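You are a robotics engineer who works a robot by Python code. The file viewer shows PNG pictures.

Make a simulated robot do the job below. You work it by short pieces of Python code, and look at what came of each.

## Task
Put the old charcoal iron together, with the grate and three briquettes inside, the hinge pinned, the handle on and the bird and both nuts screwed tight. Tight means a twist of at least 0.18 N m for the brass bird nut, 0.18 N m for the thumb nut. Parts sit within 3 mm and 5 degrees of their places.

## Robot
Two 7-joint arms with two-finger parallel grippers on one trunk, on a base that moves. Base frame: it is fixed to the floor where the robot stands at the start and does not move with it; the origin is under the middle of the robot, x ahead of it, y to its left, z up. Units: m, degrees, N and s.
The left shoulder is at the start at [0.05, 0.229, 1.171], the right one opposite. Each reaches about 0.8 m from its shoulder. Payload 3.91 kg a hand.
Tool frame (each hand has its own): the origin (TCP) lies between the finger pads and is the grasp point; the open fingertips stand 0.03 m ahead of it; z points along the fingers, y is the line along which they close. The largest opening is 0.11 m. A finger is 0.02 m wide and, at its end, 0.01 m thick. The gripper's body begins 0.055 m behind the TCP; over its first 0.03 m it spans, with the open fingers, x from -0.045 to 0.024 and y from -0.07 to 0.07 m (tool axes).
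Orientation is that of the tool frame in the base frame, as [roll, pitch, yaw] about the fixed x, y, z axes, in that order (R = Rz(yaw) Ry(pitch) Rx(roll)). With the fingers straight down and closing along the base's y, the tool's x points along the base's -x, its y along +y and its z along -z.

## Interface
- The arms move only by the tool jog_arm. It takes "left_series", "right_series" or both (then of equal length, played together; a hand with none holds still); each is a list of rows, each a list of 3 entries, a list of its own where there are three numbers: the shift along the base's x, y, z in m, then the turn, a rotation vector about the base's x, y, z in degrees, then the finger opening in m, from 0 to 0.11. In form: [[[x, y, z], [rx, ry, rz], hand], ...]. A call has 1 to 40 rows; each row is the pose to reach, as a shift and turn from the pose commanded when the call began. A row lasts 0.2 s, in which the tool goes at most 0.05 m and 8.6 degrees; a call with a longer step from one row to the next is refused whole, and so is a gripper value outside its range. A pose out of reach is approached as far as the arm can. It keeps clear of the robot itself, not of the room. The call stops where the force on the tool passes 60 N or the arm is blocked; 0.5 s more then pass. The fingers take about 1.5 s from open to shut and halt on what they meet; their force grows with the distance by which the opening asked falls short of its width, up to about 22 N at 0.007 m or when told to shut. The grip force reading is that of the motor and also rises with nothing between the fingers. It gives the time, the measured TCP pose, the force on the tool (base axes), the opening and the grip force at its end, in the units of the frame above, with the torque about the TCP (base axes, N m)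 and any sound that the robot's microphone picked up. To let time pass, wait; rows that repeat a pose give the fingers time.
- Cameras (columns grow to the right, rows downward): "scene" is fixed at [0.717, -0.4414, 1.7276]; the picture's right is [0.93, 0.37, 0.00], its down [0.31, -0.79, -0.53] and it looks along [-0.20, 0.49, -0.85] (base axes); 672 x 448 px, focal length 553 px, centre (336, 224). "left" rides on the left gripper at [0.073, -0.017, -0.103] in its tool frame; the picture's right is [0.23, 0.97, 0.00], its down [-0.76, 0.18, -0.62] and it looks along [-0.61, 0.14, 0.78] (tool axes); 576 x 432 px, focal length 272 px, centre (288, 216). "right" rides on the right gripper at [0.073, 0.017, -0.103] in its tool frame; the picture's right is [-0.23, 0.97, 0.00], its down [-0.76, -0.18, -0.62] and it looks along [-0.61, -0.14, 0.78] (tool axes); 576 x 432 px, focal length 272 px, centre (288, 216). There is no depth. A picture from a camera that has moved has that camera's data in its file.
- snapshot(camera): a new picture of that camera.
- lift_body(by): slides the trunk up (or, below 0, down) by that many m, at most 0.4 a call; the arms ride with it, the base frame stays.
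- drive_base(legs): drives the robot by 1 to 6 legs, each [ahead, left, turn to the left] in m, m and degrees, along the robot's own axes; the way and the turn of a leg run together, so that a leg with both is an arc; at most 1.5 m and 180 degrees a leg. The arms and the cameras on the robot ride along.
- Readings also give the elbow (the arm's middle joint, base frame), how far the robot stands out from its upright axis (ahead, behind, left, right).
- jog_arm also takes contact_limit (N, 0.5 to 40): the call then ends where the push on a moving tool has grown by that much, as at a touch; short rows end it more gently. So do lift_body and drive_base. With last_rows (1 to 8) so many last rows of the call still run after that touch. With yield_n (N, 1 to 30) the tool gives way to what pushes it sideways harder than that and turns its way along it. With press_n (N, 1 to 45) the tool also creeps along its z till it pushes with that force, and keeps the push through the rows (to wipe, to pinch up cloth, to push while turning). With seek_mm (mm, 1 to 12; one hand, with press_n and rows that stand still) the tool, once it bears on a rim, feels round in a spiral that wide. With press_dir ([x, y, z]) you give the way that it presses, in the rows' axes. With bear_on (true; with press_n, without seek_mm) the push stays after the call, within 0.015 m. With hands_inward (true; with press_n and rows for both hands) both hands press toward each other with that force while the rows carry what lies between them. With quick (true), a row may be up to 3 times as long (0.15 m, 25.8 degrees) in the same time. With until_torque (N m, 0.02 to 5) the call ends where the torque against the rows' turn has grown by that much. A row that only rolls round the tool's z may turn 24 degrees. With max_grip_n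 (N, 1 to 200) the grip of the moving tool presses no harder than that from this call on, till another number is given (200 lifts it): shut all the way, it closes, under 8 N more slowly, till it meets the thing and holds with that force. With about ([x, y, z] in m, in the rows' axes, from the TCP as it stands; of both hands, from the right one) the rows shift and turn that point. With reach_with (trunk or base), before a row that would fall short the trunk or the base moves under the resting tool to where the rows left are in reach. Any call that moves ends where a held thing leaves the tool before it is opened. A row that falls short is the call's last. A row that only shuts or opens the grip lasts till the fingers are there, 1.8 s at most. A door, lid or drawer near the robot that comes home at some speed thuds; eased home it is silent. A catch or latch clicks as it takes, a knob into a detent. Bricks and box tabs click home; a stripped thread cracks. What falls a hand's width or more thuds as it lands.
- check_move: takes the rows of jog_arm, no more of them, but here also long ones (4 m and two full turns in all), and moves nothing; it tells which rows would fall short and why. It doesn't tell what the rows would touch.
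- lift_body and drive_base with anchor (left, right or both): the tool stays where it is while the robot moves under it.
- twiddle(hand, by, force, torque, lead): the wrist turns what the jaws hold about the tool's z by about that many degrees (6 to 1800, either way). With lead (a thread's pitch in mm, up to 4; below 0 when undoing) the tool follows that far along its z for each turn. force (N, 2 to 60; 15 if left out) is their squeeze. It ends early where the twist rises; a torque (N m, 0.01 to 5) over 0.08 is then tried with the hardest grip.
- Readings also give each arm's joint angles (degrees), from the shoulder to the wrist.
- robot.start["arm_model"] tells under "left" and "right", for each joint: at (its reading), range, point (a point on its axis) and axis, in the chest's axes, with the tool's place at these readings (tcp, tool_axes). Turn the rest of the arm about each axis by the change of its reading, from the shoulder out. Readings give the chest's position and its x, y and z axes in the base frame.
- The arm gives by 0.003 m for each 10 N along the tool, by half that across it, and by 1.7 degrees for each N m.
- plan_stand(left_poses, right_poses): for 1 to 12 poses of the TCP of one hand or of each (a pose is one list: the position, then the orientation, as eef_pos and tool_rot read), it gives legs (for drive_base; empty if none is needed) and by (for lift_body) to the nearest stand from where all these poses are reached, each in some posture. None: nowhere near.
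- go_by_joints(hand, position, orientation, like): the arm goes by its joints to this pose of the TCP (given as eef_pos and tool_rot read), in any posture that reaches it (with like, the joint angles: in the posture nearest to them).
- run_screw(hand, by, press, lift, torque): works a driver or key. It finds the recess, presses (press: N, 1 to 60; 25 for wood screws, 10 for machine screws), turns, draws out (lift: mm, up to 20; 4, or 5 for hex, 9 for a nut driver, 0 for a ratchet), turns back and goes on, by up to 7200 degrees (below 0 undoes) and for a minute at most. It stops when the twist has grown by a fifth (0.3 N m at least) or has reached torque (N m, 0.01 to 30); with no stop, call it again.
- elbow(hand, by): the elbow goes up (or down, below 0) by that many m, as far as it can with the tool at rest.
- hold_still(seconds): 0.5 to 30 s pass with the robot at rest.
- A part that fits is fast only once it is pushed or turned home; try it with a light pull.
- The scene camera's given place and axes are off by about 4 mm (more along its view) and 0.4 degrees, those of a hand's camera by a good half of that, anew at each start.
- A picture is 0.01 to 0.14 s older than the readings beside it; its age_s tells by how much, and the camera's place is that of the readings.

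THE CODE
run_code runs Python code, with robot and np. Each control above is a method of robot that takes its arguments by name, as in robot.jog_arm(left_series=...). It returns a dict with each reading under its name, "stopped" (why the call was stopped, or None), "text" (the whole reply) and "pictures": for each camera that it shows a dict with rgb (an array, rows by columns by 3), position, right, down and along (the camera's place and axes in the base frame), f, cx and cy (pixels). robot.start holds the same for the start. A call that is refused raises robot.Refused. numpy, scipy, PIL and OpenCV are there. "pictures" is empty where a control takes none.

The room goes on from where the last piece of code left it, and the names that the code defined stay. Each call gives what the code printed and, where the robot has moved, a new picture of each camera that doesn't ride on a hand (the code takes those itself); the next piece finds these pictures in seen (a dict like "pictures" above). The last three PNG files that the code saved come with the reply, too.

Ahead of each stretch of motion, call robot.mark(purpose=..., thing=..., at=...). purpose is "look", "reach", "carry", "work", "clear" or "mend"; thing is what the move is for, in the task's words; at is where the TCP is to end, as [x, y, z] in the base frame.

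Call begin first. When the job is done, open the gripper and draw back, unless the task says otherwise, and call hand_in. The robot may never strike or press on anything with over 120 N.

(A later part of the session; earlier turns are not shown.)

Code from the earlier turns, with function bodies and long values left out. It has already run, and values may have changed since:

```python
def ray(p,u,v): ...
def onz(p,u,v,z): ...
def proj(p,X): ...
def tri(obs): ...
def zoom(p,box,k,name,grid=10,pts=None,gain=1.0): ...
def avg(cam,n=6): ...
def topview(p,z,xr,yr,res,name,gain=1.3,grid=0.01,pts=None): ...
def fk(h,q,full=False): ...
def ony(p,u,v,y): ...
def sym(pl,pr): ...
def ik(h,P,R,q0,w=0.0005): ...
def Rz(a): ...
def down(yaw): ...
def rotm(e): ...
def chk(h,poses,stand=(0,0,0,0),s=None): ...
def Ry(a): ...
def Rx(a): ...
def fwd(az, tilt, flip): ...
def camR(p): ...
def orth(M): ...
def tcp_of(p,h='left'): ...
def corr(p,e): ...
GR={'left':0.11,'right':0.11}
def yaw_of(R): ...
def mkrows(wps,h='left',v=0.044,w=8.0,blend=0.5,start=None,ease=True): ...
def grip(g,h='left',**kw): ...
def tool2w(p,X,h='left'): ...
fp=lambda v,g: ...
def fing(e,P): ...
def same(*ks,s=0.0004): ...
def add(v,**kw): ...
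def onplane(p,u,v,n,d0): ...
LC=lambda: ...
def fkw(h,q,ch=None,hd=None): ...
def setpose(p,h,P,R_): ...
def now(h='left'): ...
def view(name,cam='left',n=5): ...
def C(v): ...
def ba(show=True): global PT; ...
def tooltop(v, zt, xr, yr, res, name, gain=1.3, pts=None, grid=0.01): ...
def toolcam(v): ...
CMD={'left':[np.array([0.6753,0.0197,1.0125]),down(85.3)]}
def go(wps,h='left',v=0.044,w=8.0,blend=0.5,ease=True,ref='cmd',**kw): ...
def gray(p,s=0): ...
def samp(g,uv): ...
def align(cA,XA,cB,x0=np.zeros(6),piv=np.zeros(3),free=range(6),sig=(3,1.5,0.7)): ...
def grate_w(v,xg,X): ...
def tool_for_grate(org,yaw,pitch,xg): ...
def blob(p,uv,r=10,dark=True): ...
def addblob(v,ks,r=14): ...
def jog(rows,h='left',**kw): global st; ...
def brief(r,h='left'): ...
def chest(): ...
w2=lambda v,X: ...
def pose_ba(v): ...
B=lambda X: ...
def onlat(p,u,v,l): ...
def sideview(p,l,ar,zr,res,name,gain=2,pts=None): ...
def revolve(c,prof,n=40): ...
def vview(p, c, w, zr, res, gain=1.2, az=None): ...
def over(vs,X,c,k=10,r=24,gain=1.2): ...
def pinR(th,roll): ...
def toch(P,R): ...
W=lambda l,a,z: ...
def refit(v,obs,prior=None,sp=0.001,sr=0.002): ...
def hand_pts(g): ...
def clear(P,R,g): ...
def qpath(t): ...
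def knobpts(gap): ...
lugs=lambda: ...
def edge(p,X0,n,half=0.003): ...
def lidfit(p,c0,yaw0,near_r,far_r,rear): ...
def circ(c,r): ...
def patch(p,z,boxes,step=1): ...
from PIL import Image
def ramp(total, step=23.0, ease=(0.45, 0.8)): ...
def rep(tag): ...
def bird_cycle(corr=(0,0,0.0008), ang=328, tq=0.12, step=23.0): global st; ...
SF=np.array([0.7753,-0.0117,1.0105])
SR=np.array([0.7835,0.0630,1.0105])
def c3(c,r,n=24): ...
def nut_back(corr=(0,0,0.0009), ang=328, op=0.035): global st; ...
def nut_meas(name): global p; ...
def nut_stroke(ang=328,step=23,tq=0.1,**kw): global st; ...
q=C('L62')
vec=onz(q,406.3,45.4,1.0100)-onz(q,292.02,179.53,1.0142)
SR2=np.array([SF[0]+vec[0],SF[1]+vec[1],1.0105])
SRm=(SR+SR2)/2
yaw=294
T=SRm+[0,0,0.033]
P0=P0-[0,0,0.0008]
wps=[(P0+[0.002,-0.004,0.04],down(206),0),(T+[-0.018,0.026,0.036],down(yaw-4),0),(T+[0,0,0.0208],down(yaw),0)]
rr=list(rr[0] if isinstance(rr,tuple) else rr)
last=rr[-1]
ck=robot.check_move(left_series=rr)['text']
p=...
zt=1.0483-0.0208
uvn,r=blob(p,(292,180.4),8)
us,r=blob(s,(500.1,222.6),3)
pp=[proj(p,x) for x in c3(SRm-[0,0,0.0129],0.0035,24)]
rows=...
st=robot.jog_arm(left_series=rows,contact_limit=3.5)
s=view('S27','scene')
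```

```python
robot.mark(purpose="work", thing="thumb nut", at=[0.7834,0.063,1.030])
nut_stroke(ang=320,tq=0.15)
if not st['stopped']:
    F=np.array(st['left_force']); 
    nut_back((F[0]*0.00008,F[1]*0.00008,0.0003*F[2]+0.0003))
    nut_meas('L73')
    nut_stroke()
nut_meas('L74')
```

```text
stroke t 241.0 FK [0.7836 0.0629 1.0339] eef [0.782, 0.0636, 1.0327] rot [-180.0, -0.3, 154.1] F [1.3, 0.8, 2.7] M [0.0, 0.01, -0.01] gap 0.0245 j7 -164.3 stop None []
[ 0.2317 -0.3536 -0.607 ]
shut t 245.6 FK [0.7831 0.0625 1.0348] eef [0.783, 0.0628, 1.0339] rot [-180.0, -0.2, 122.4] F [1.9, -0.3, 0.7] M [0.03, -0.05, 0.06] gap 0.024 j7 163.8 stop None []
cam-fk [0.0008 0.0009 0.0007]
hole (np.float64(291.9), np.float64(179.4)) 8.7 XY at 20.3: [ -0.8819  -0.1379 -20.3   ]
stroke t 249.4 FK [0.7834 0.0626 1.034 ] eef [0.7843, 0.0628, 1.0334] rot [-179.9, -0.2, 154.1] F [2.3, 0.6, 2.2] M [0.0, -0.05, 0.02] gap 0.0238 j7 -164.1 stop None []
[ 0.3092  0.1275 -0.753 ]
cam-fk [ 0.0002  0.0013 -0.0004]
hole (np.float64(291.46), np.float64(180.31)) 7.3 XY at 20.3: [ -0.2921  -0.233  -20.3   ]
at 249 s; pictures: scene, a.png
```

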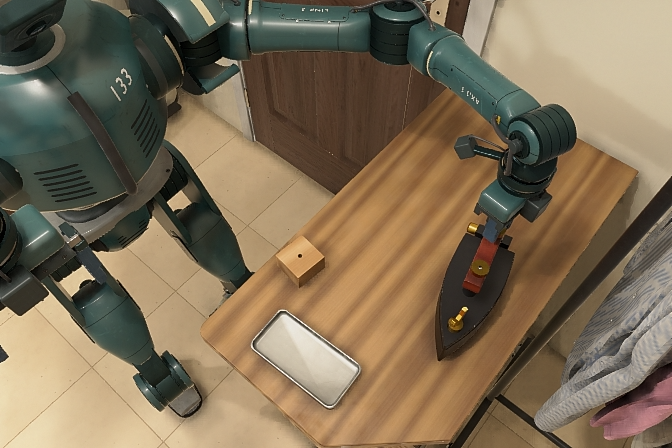

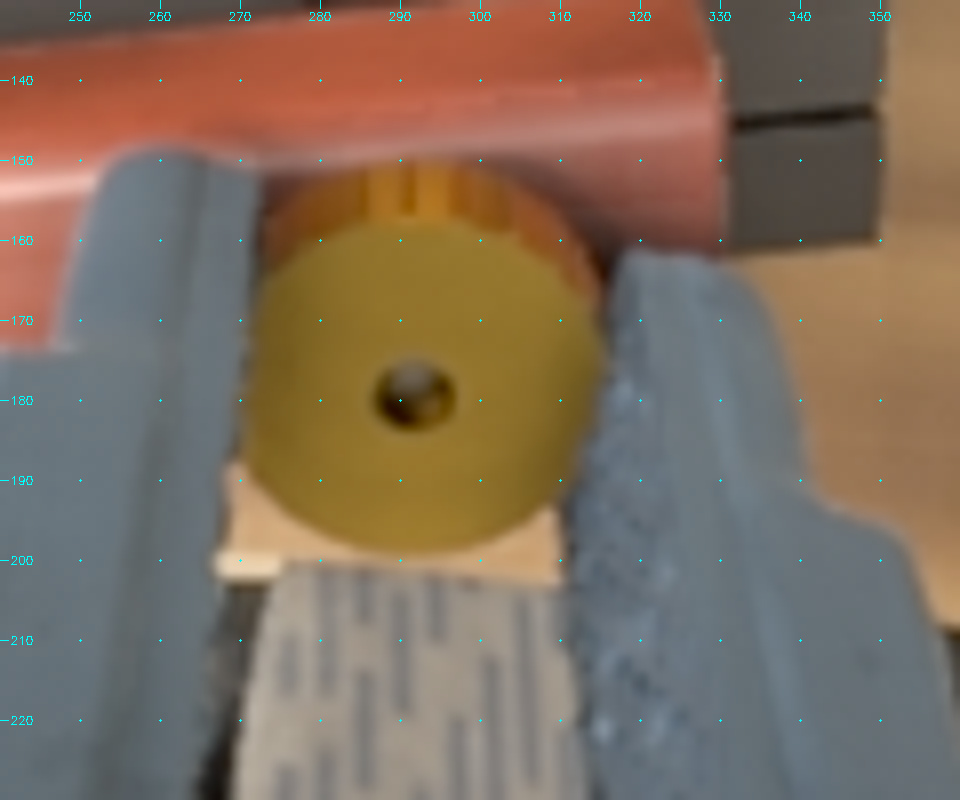

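```python
for step in (23,18,12):
    F=np.array(st['left_force'])
    nut_back((F[0]*0.00007,F[1]*0.00007,0.0003*F[2]-0.0001))
    nut_stroke(step=step)
    if st['stopped']: break
nut_meas('L75')
```

```text
shut t 254.2 FK [0.7832 0.0626 1.0326] eef [0.7824, 0.0629, 1.0328] rot [179.9, -0.4, 122.1] F [0.4, 0.3, 0.4] M [-0.02, 0.01, 0.01] gap 0.0236 j7 163.2 stop None []
stroke t 258.1 FK [0.7833 0.0622 1.0325] eef [0.7838, 0.0624, 1.0325] rot [179.9, -0.3, 154.1] F [1.2, 0.3, 2.4] M [0.05, -0.01, 0.03] gap 0.0231 j7 -164.4 stop None []
[ 0.0886 -0.3435 -0.1515]
shut t 262.7 FK [0.7838 0.062  1.0308] eef [0.7837, 0.0619, 1.0297] rot [-180.0, -0.4, 122.1] F [-1.2, 0.7, 0.3] M [-0.08, 0.09, -0.01] gap 0.0241 j7 162.8 stop None []
stroke t 267.2 FK [0.7843 0.0631 1.0306] eef [0.7847, 0.0633, 1.0302] rot [179.9, -0.2, 154.2] F [-0.8, 0.0, 1.8] M [0.02, 0.05, -0.01] gap 0.024 j7 -164.3 stop None []
[ 0.5031  1.11   -0.2893]
shut t 271.7 FK [0.7834 0.0626 1.0285] eef [0.7834, 0.064, 1.028] rot [-179.9, -0.4, 122.4] F [-1.5, 0.7, 0.6] M [-0.03, 0.06, 0.03] gap 0.0246 j7 162.8 stop None []
stroke t 275.2 FK [0.7832 0.0627 1.0284] eef [0.7837, 0.0639, 1.0276] rot [-180.0, -0.5, -25.7] F [1.2, -0.4, 0.4] M [-0.02, -0.04, -0.04] gap 0.0243 j7 15.8 stop stopped in row 15 (left hand): the torque grew by the amount asked; the commanded pose is now the measured one []
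[-0.133   0.0918 -0.1053]
cam-fk [ 0.0004 -0.0003 -0.0004]
hole (np.float64(291.51), np.float64(184.17)) 7.7 XY at 20.3: [  2.0087   0.3496 -20.3   ]
at 275 s; pictures: scene, a.png
```

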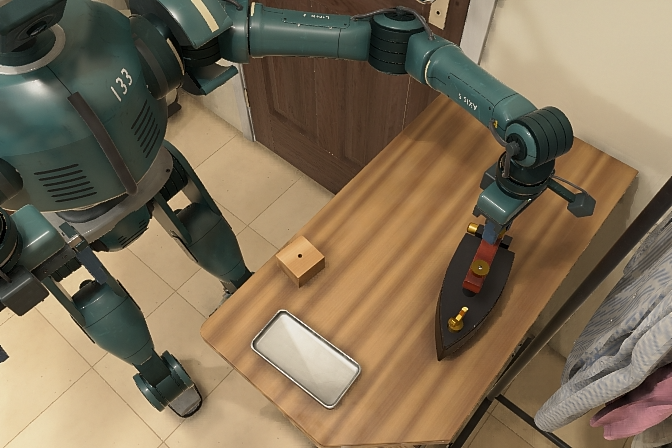

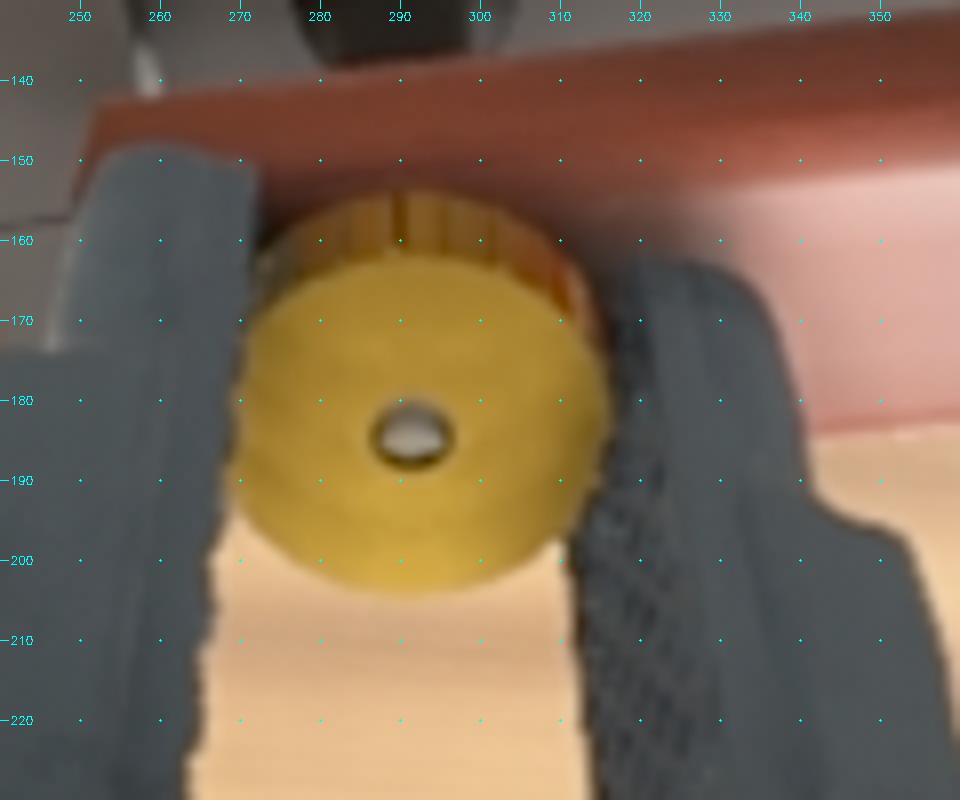

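```python
rows=[[[0,0,0.0002],[0,0,-a],0.0] for a in (4,9,13,17,20,22,22,22)]
st=robot.jog_arm(left_series=rows)
rep('tight')
p=view('L76',n=8)
ims=[]
for n in ('L75','L76'):
    a=np.clip(C(n)['rgb'][148:178,266:322]*1.8,0,255).astype(np.uint8)
    ims.append(np.array(Image.fromarray(a).resize((56*14,30*14),Image.BICUBIC)))
Image.fromarray(np.vstack(ims)).save('a.png')
Image.fromarray(np.clip(p['rgb'],0,255).astype(np.uint8)).resize((1152,864)).save('b.png')
```

```text
tight t 276.8 FK [0.7836 0.0629 1.0273] eef [0.7834, 0.0641, 1.0276] rot [179.9, -0.3, -47.6] F [-3.2, -0.3, 1.0] M [0.03, 0.01, 0.3] gap 0.0241 j7 -6.2 stop None []
cam-fk [-0.0006  0.0005  0.0011]
at 277 s; pictures: scene, a.png, b.png
```

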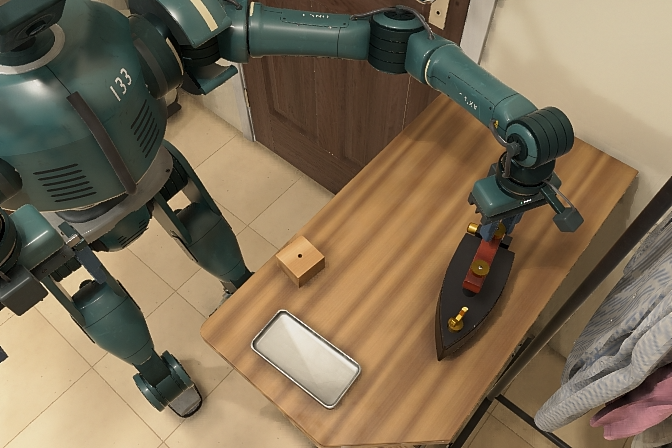

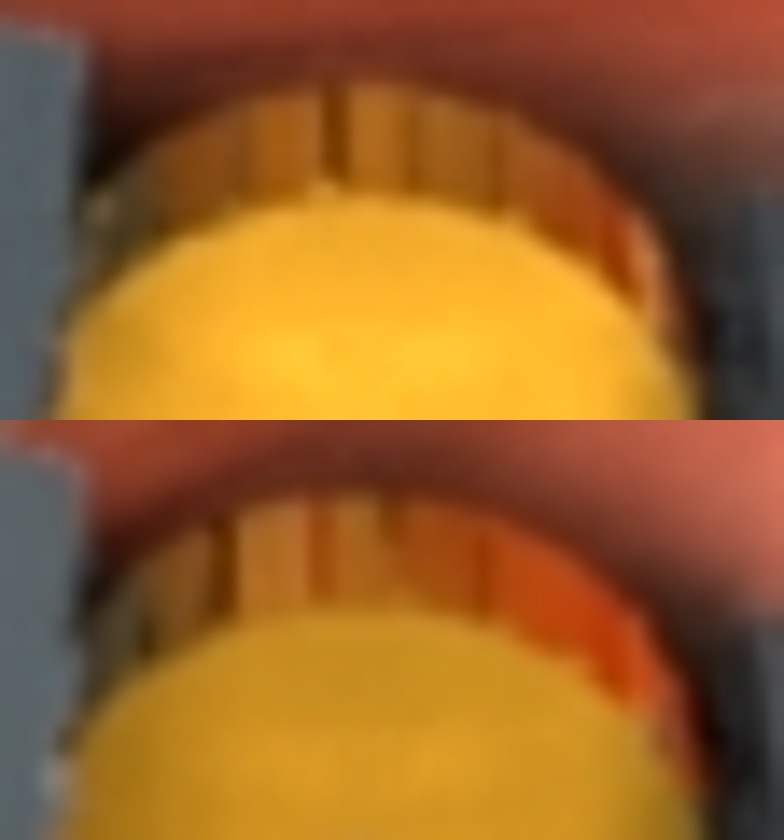

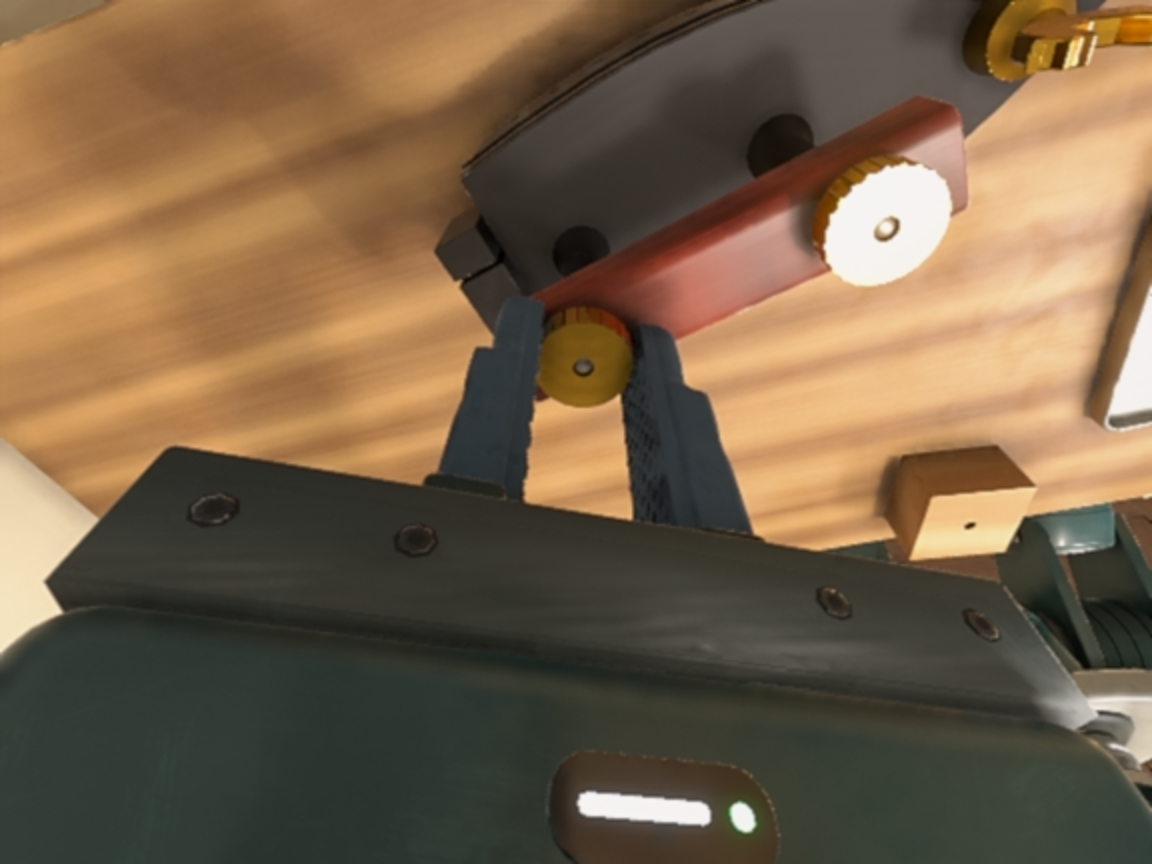

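```python
for n,f in (('L71','a.png'),('L72','b.png'),('L73','c.png')):
    q=C(n); print(n,q['position'])
    topview(q,0.9335,(0.735,0.825),(0.07,0.125),0.0001,f,gain=1.5,grid=0.005)
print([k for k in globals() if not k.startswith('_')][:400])
```

```text
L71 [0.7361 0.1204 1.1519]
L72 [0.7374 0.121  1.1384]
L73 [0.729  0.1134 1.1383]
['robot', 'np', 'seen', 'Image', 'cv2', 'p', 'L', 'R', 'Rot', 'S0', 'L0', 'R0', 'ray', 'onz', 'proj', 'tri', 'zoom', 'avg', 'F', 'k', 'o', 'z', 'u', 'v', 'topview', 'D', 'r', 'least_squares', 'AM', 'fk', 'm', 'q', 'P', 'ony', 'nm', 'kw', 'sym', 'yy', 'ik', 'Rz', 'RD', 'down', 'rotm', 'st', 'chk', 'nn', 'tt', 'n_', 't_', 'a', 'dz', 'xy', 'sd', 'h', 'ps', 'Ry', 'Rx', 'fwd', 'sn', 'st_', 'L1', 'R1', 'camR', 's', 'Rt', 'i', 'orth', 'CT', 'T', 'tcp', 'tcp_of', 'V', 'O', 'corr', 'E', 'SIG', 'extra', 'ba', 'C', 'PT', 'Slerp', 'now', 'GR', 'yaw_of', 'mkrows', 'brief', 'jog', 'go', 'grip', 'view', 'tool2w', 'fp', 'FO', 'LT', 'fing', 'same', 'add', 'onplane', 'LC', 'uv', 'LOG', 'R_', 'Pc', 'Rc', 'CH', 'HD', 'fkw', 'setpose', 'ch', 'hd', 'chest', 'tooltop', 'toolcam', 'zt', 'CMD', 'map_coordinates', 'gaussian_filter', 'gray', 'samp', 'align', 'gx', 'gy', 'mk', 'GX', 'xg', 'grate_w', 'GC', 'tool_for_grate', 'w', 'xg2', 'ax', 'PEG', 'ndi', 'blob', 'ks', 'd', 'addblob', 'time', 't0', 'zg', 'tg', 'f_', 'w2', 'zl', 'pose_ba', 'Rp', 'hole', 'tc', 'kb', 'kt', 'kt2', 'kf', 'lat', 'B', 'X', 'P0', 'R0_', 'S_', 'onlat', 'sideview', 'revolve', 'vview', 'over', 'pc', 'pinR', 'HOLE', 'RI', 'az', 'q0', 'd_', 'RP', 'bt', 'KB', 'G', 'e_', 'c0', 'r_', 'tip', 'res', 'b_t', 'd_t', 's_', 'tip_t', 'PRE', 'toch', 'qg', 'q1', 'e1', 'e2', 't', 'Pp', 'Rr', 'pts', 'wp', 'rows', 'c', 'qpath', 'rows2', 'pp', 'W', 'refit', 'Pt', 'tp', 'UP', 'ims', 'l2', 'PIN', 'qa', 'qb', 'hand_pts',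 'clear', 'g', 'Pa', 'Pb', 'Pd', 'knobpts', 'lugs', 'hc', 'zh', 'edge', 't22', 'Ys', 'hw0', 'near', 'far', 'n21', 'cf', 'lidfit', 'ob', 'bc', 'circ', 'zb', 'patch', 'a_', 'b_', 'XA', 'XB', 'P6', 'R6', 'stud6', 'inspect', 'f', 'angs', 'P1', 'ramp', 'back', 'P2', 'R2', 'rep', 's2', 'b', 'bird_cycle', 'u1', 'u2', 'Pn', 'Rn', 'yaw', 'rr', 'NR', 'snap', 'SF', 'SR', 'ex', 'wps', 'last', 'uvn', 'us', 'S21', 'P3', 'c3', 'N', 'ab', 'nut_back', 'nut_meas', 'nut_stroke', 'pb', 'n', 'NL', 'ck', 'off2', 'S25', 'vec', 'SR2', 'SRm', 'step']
at 277 s; pictures: a.png, b.png, c.png
```

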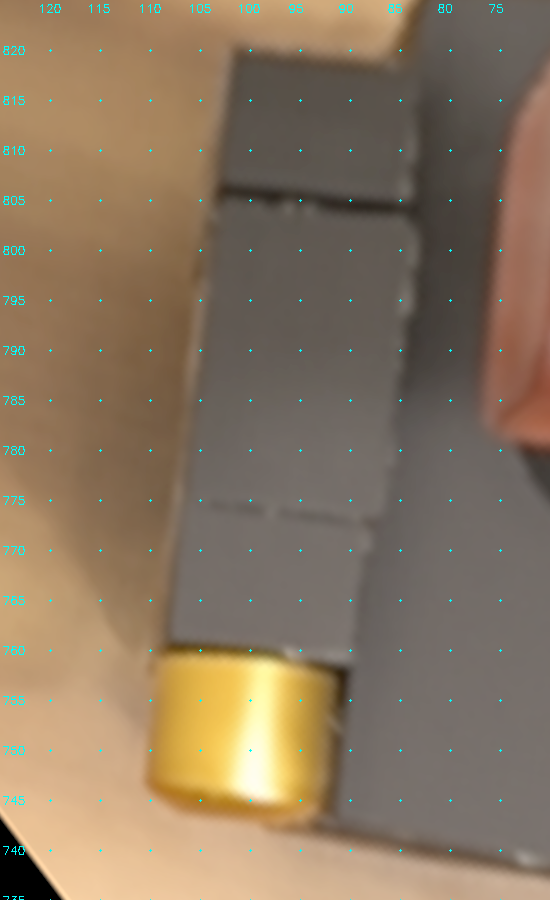

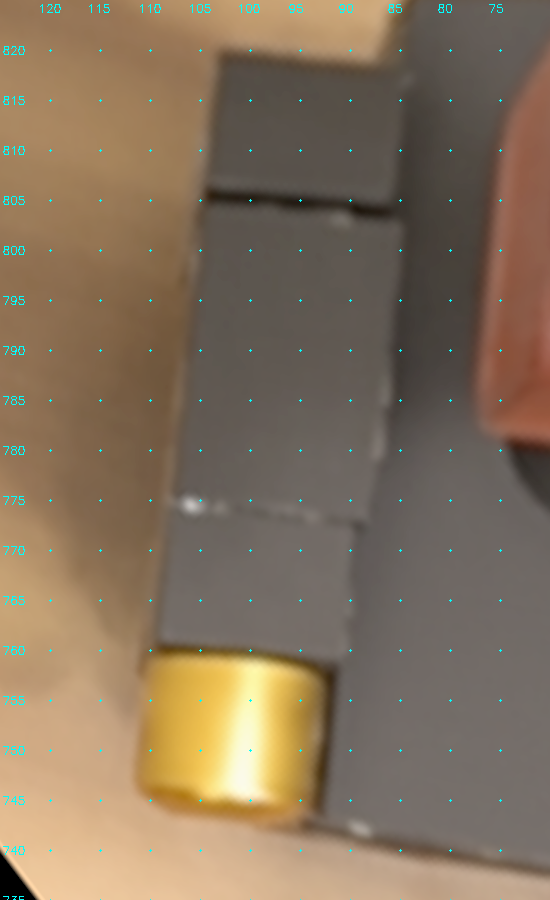

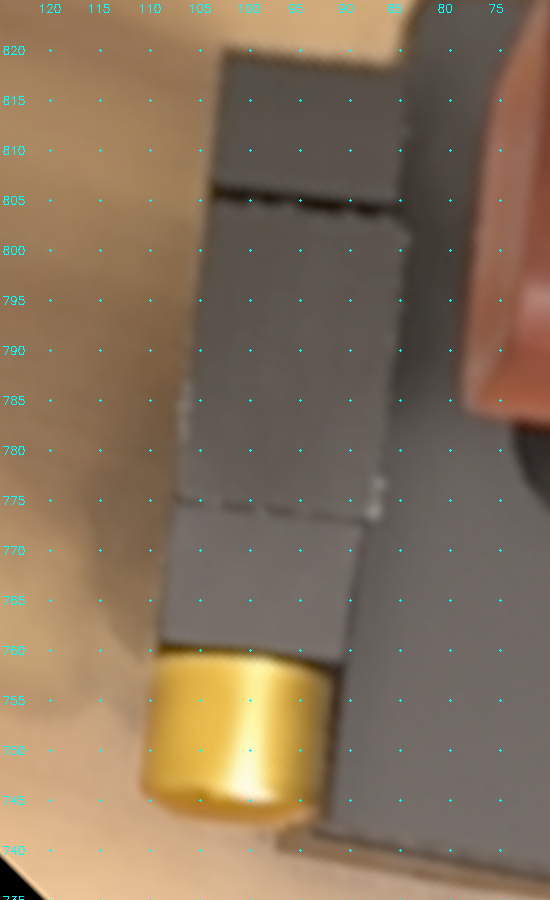

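```python
END=np.array([0.62,0.13,1.17])
robot.mark(purpose="clear", thing="thumb nut", at=[float(x) for x in END])
st=robot.jog_arm(left_series=[[[0,0,0],[0,0,0],0.042]]); GR['left']=0.042
Pn,Rn=now(); CMD['left']=[Pn,Rn]
go([(Pn+[0,0,0.05],Rn,0.06),(END,Rn,0.11)])
s=view('S28','scene',n=8)
zoom(s,(420,205,540,365),6,'a.png',gain=1.3)
Image.fromarray(np.clip(s['rgb'],0,255).astype(np.uint8)).resize((1344,896)).save('b.png')
Image.fromarray(np.clip(robot.start['pictures']['scene']['rgb'],0,255).astype(np.uint8)).resize((1344,896)).save('c.png')
```

```text
track err mm [-0.   0.4 -1.7] [-0.1  -0.44 -0.07]
  t 279.3 tcp [0.62   0.1304 1.1683] yaw 132.2 z [ 0.01   -0.0052 -0.9999] | read [0.6193, 0.1306, 1.1677] F [0.6, -0.8, -0.5] M [0.03, 0.0, 0.01] gap 0.11 gf 0.0 q [112.2, 68.3, -81.5, 104.0, -74.1, 115.3, 13.4]
at 279 s; pictures: scene, a.png, b.png, c.png
```

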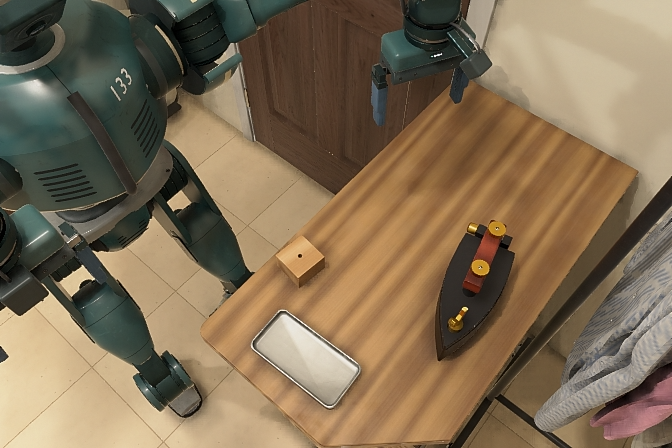

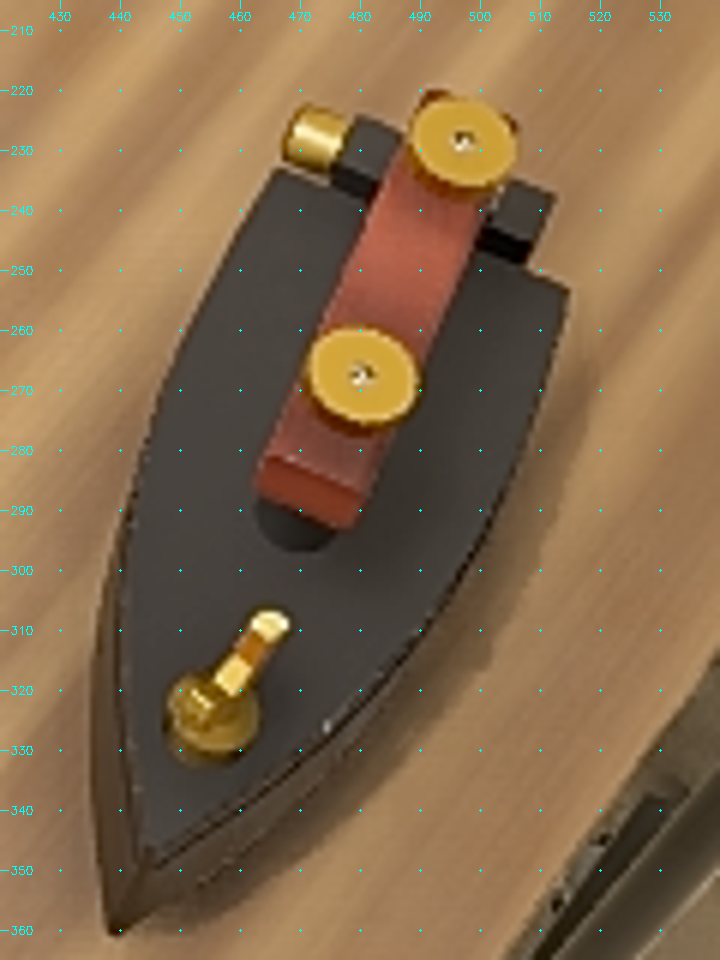

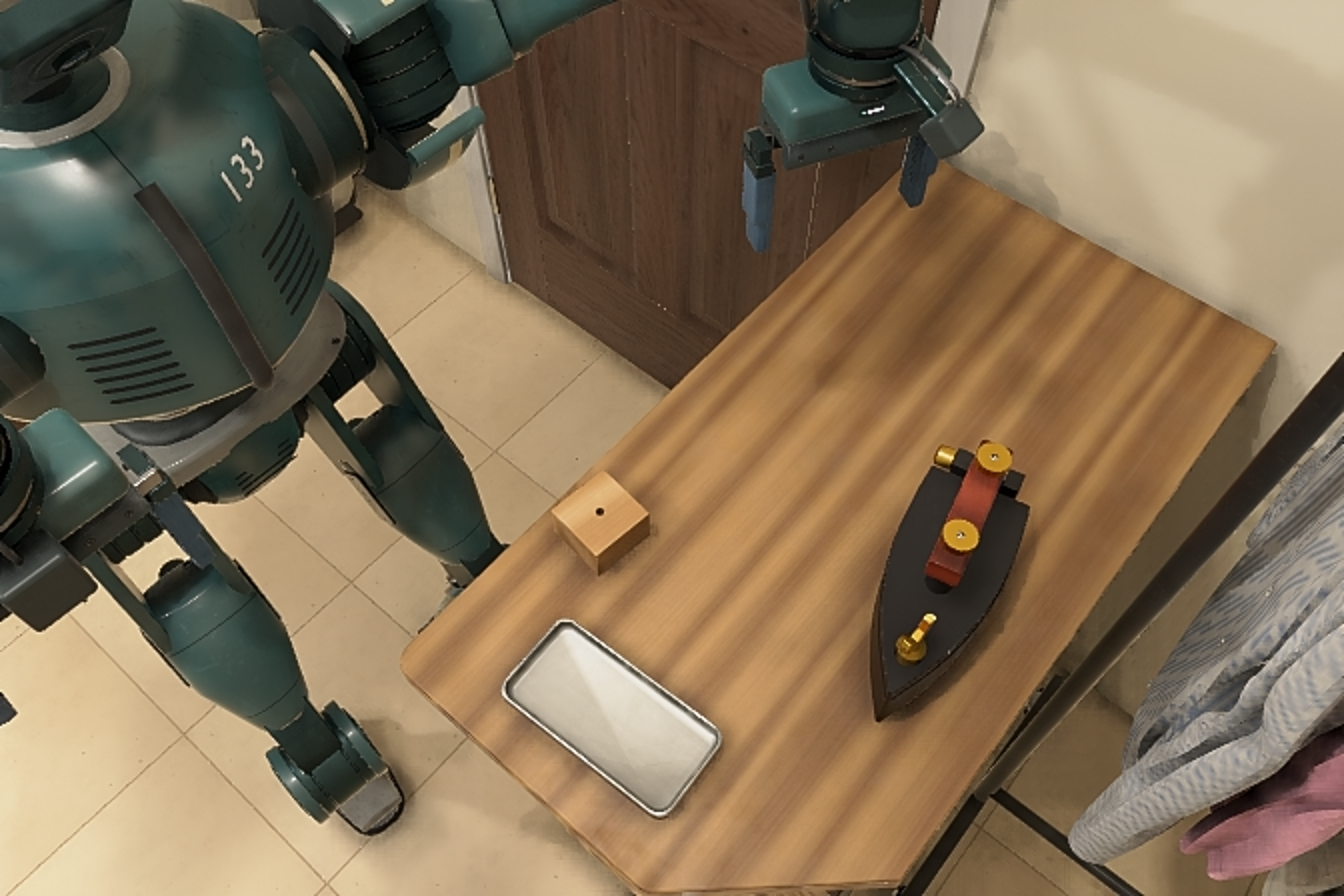

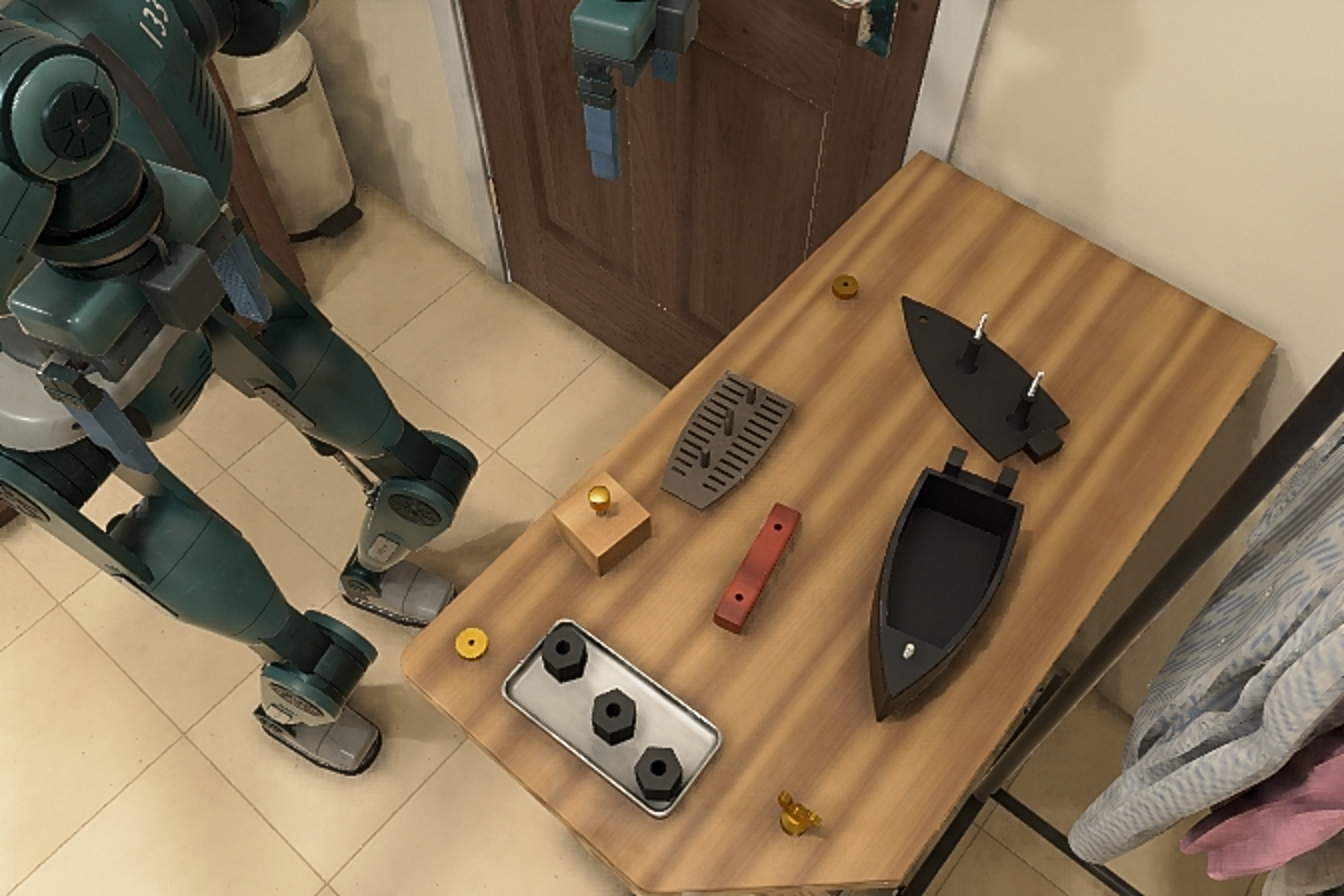

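Request:
hand_in()

```text
Handed in.
```

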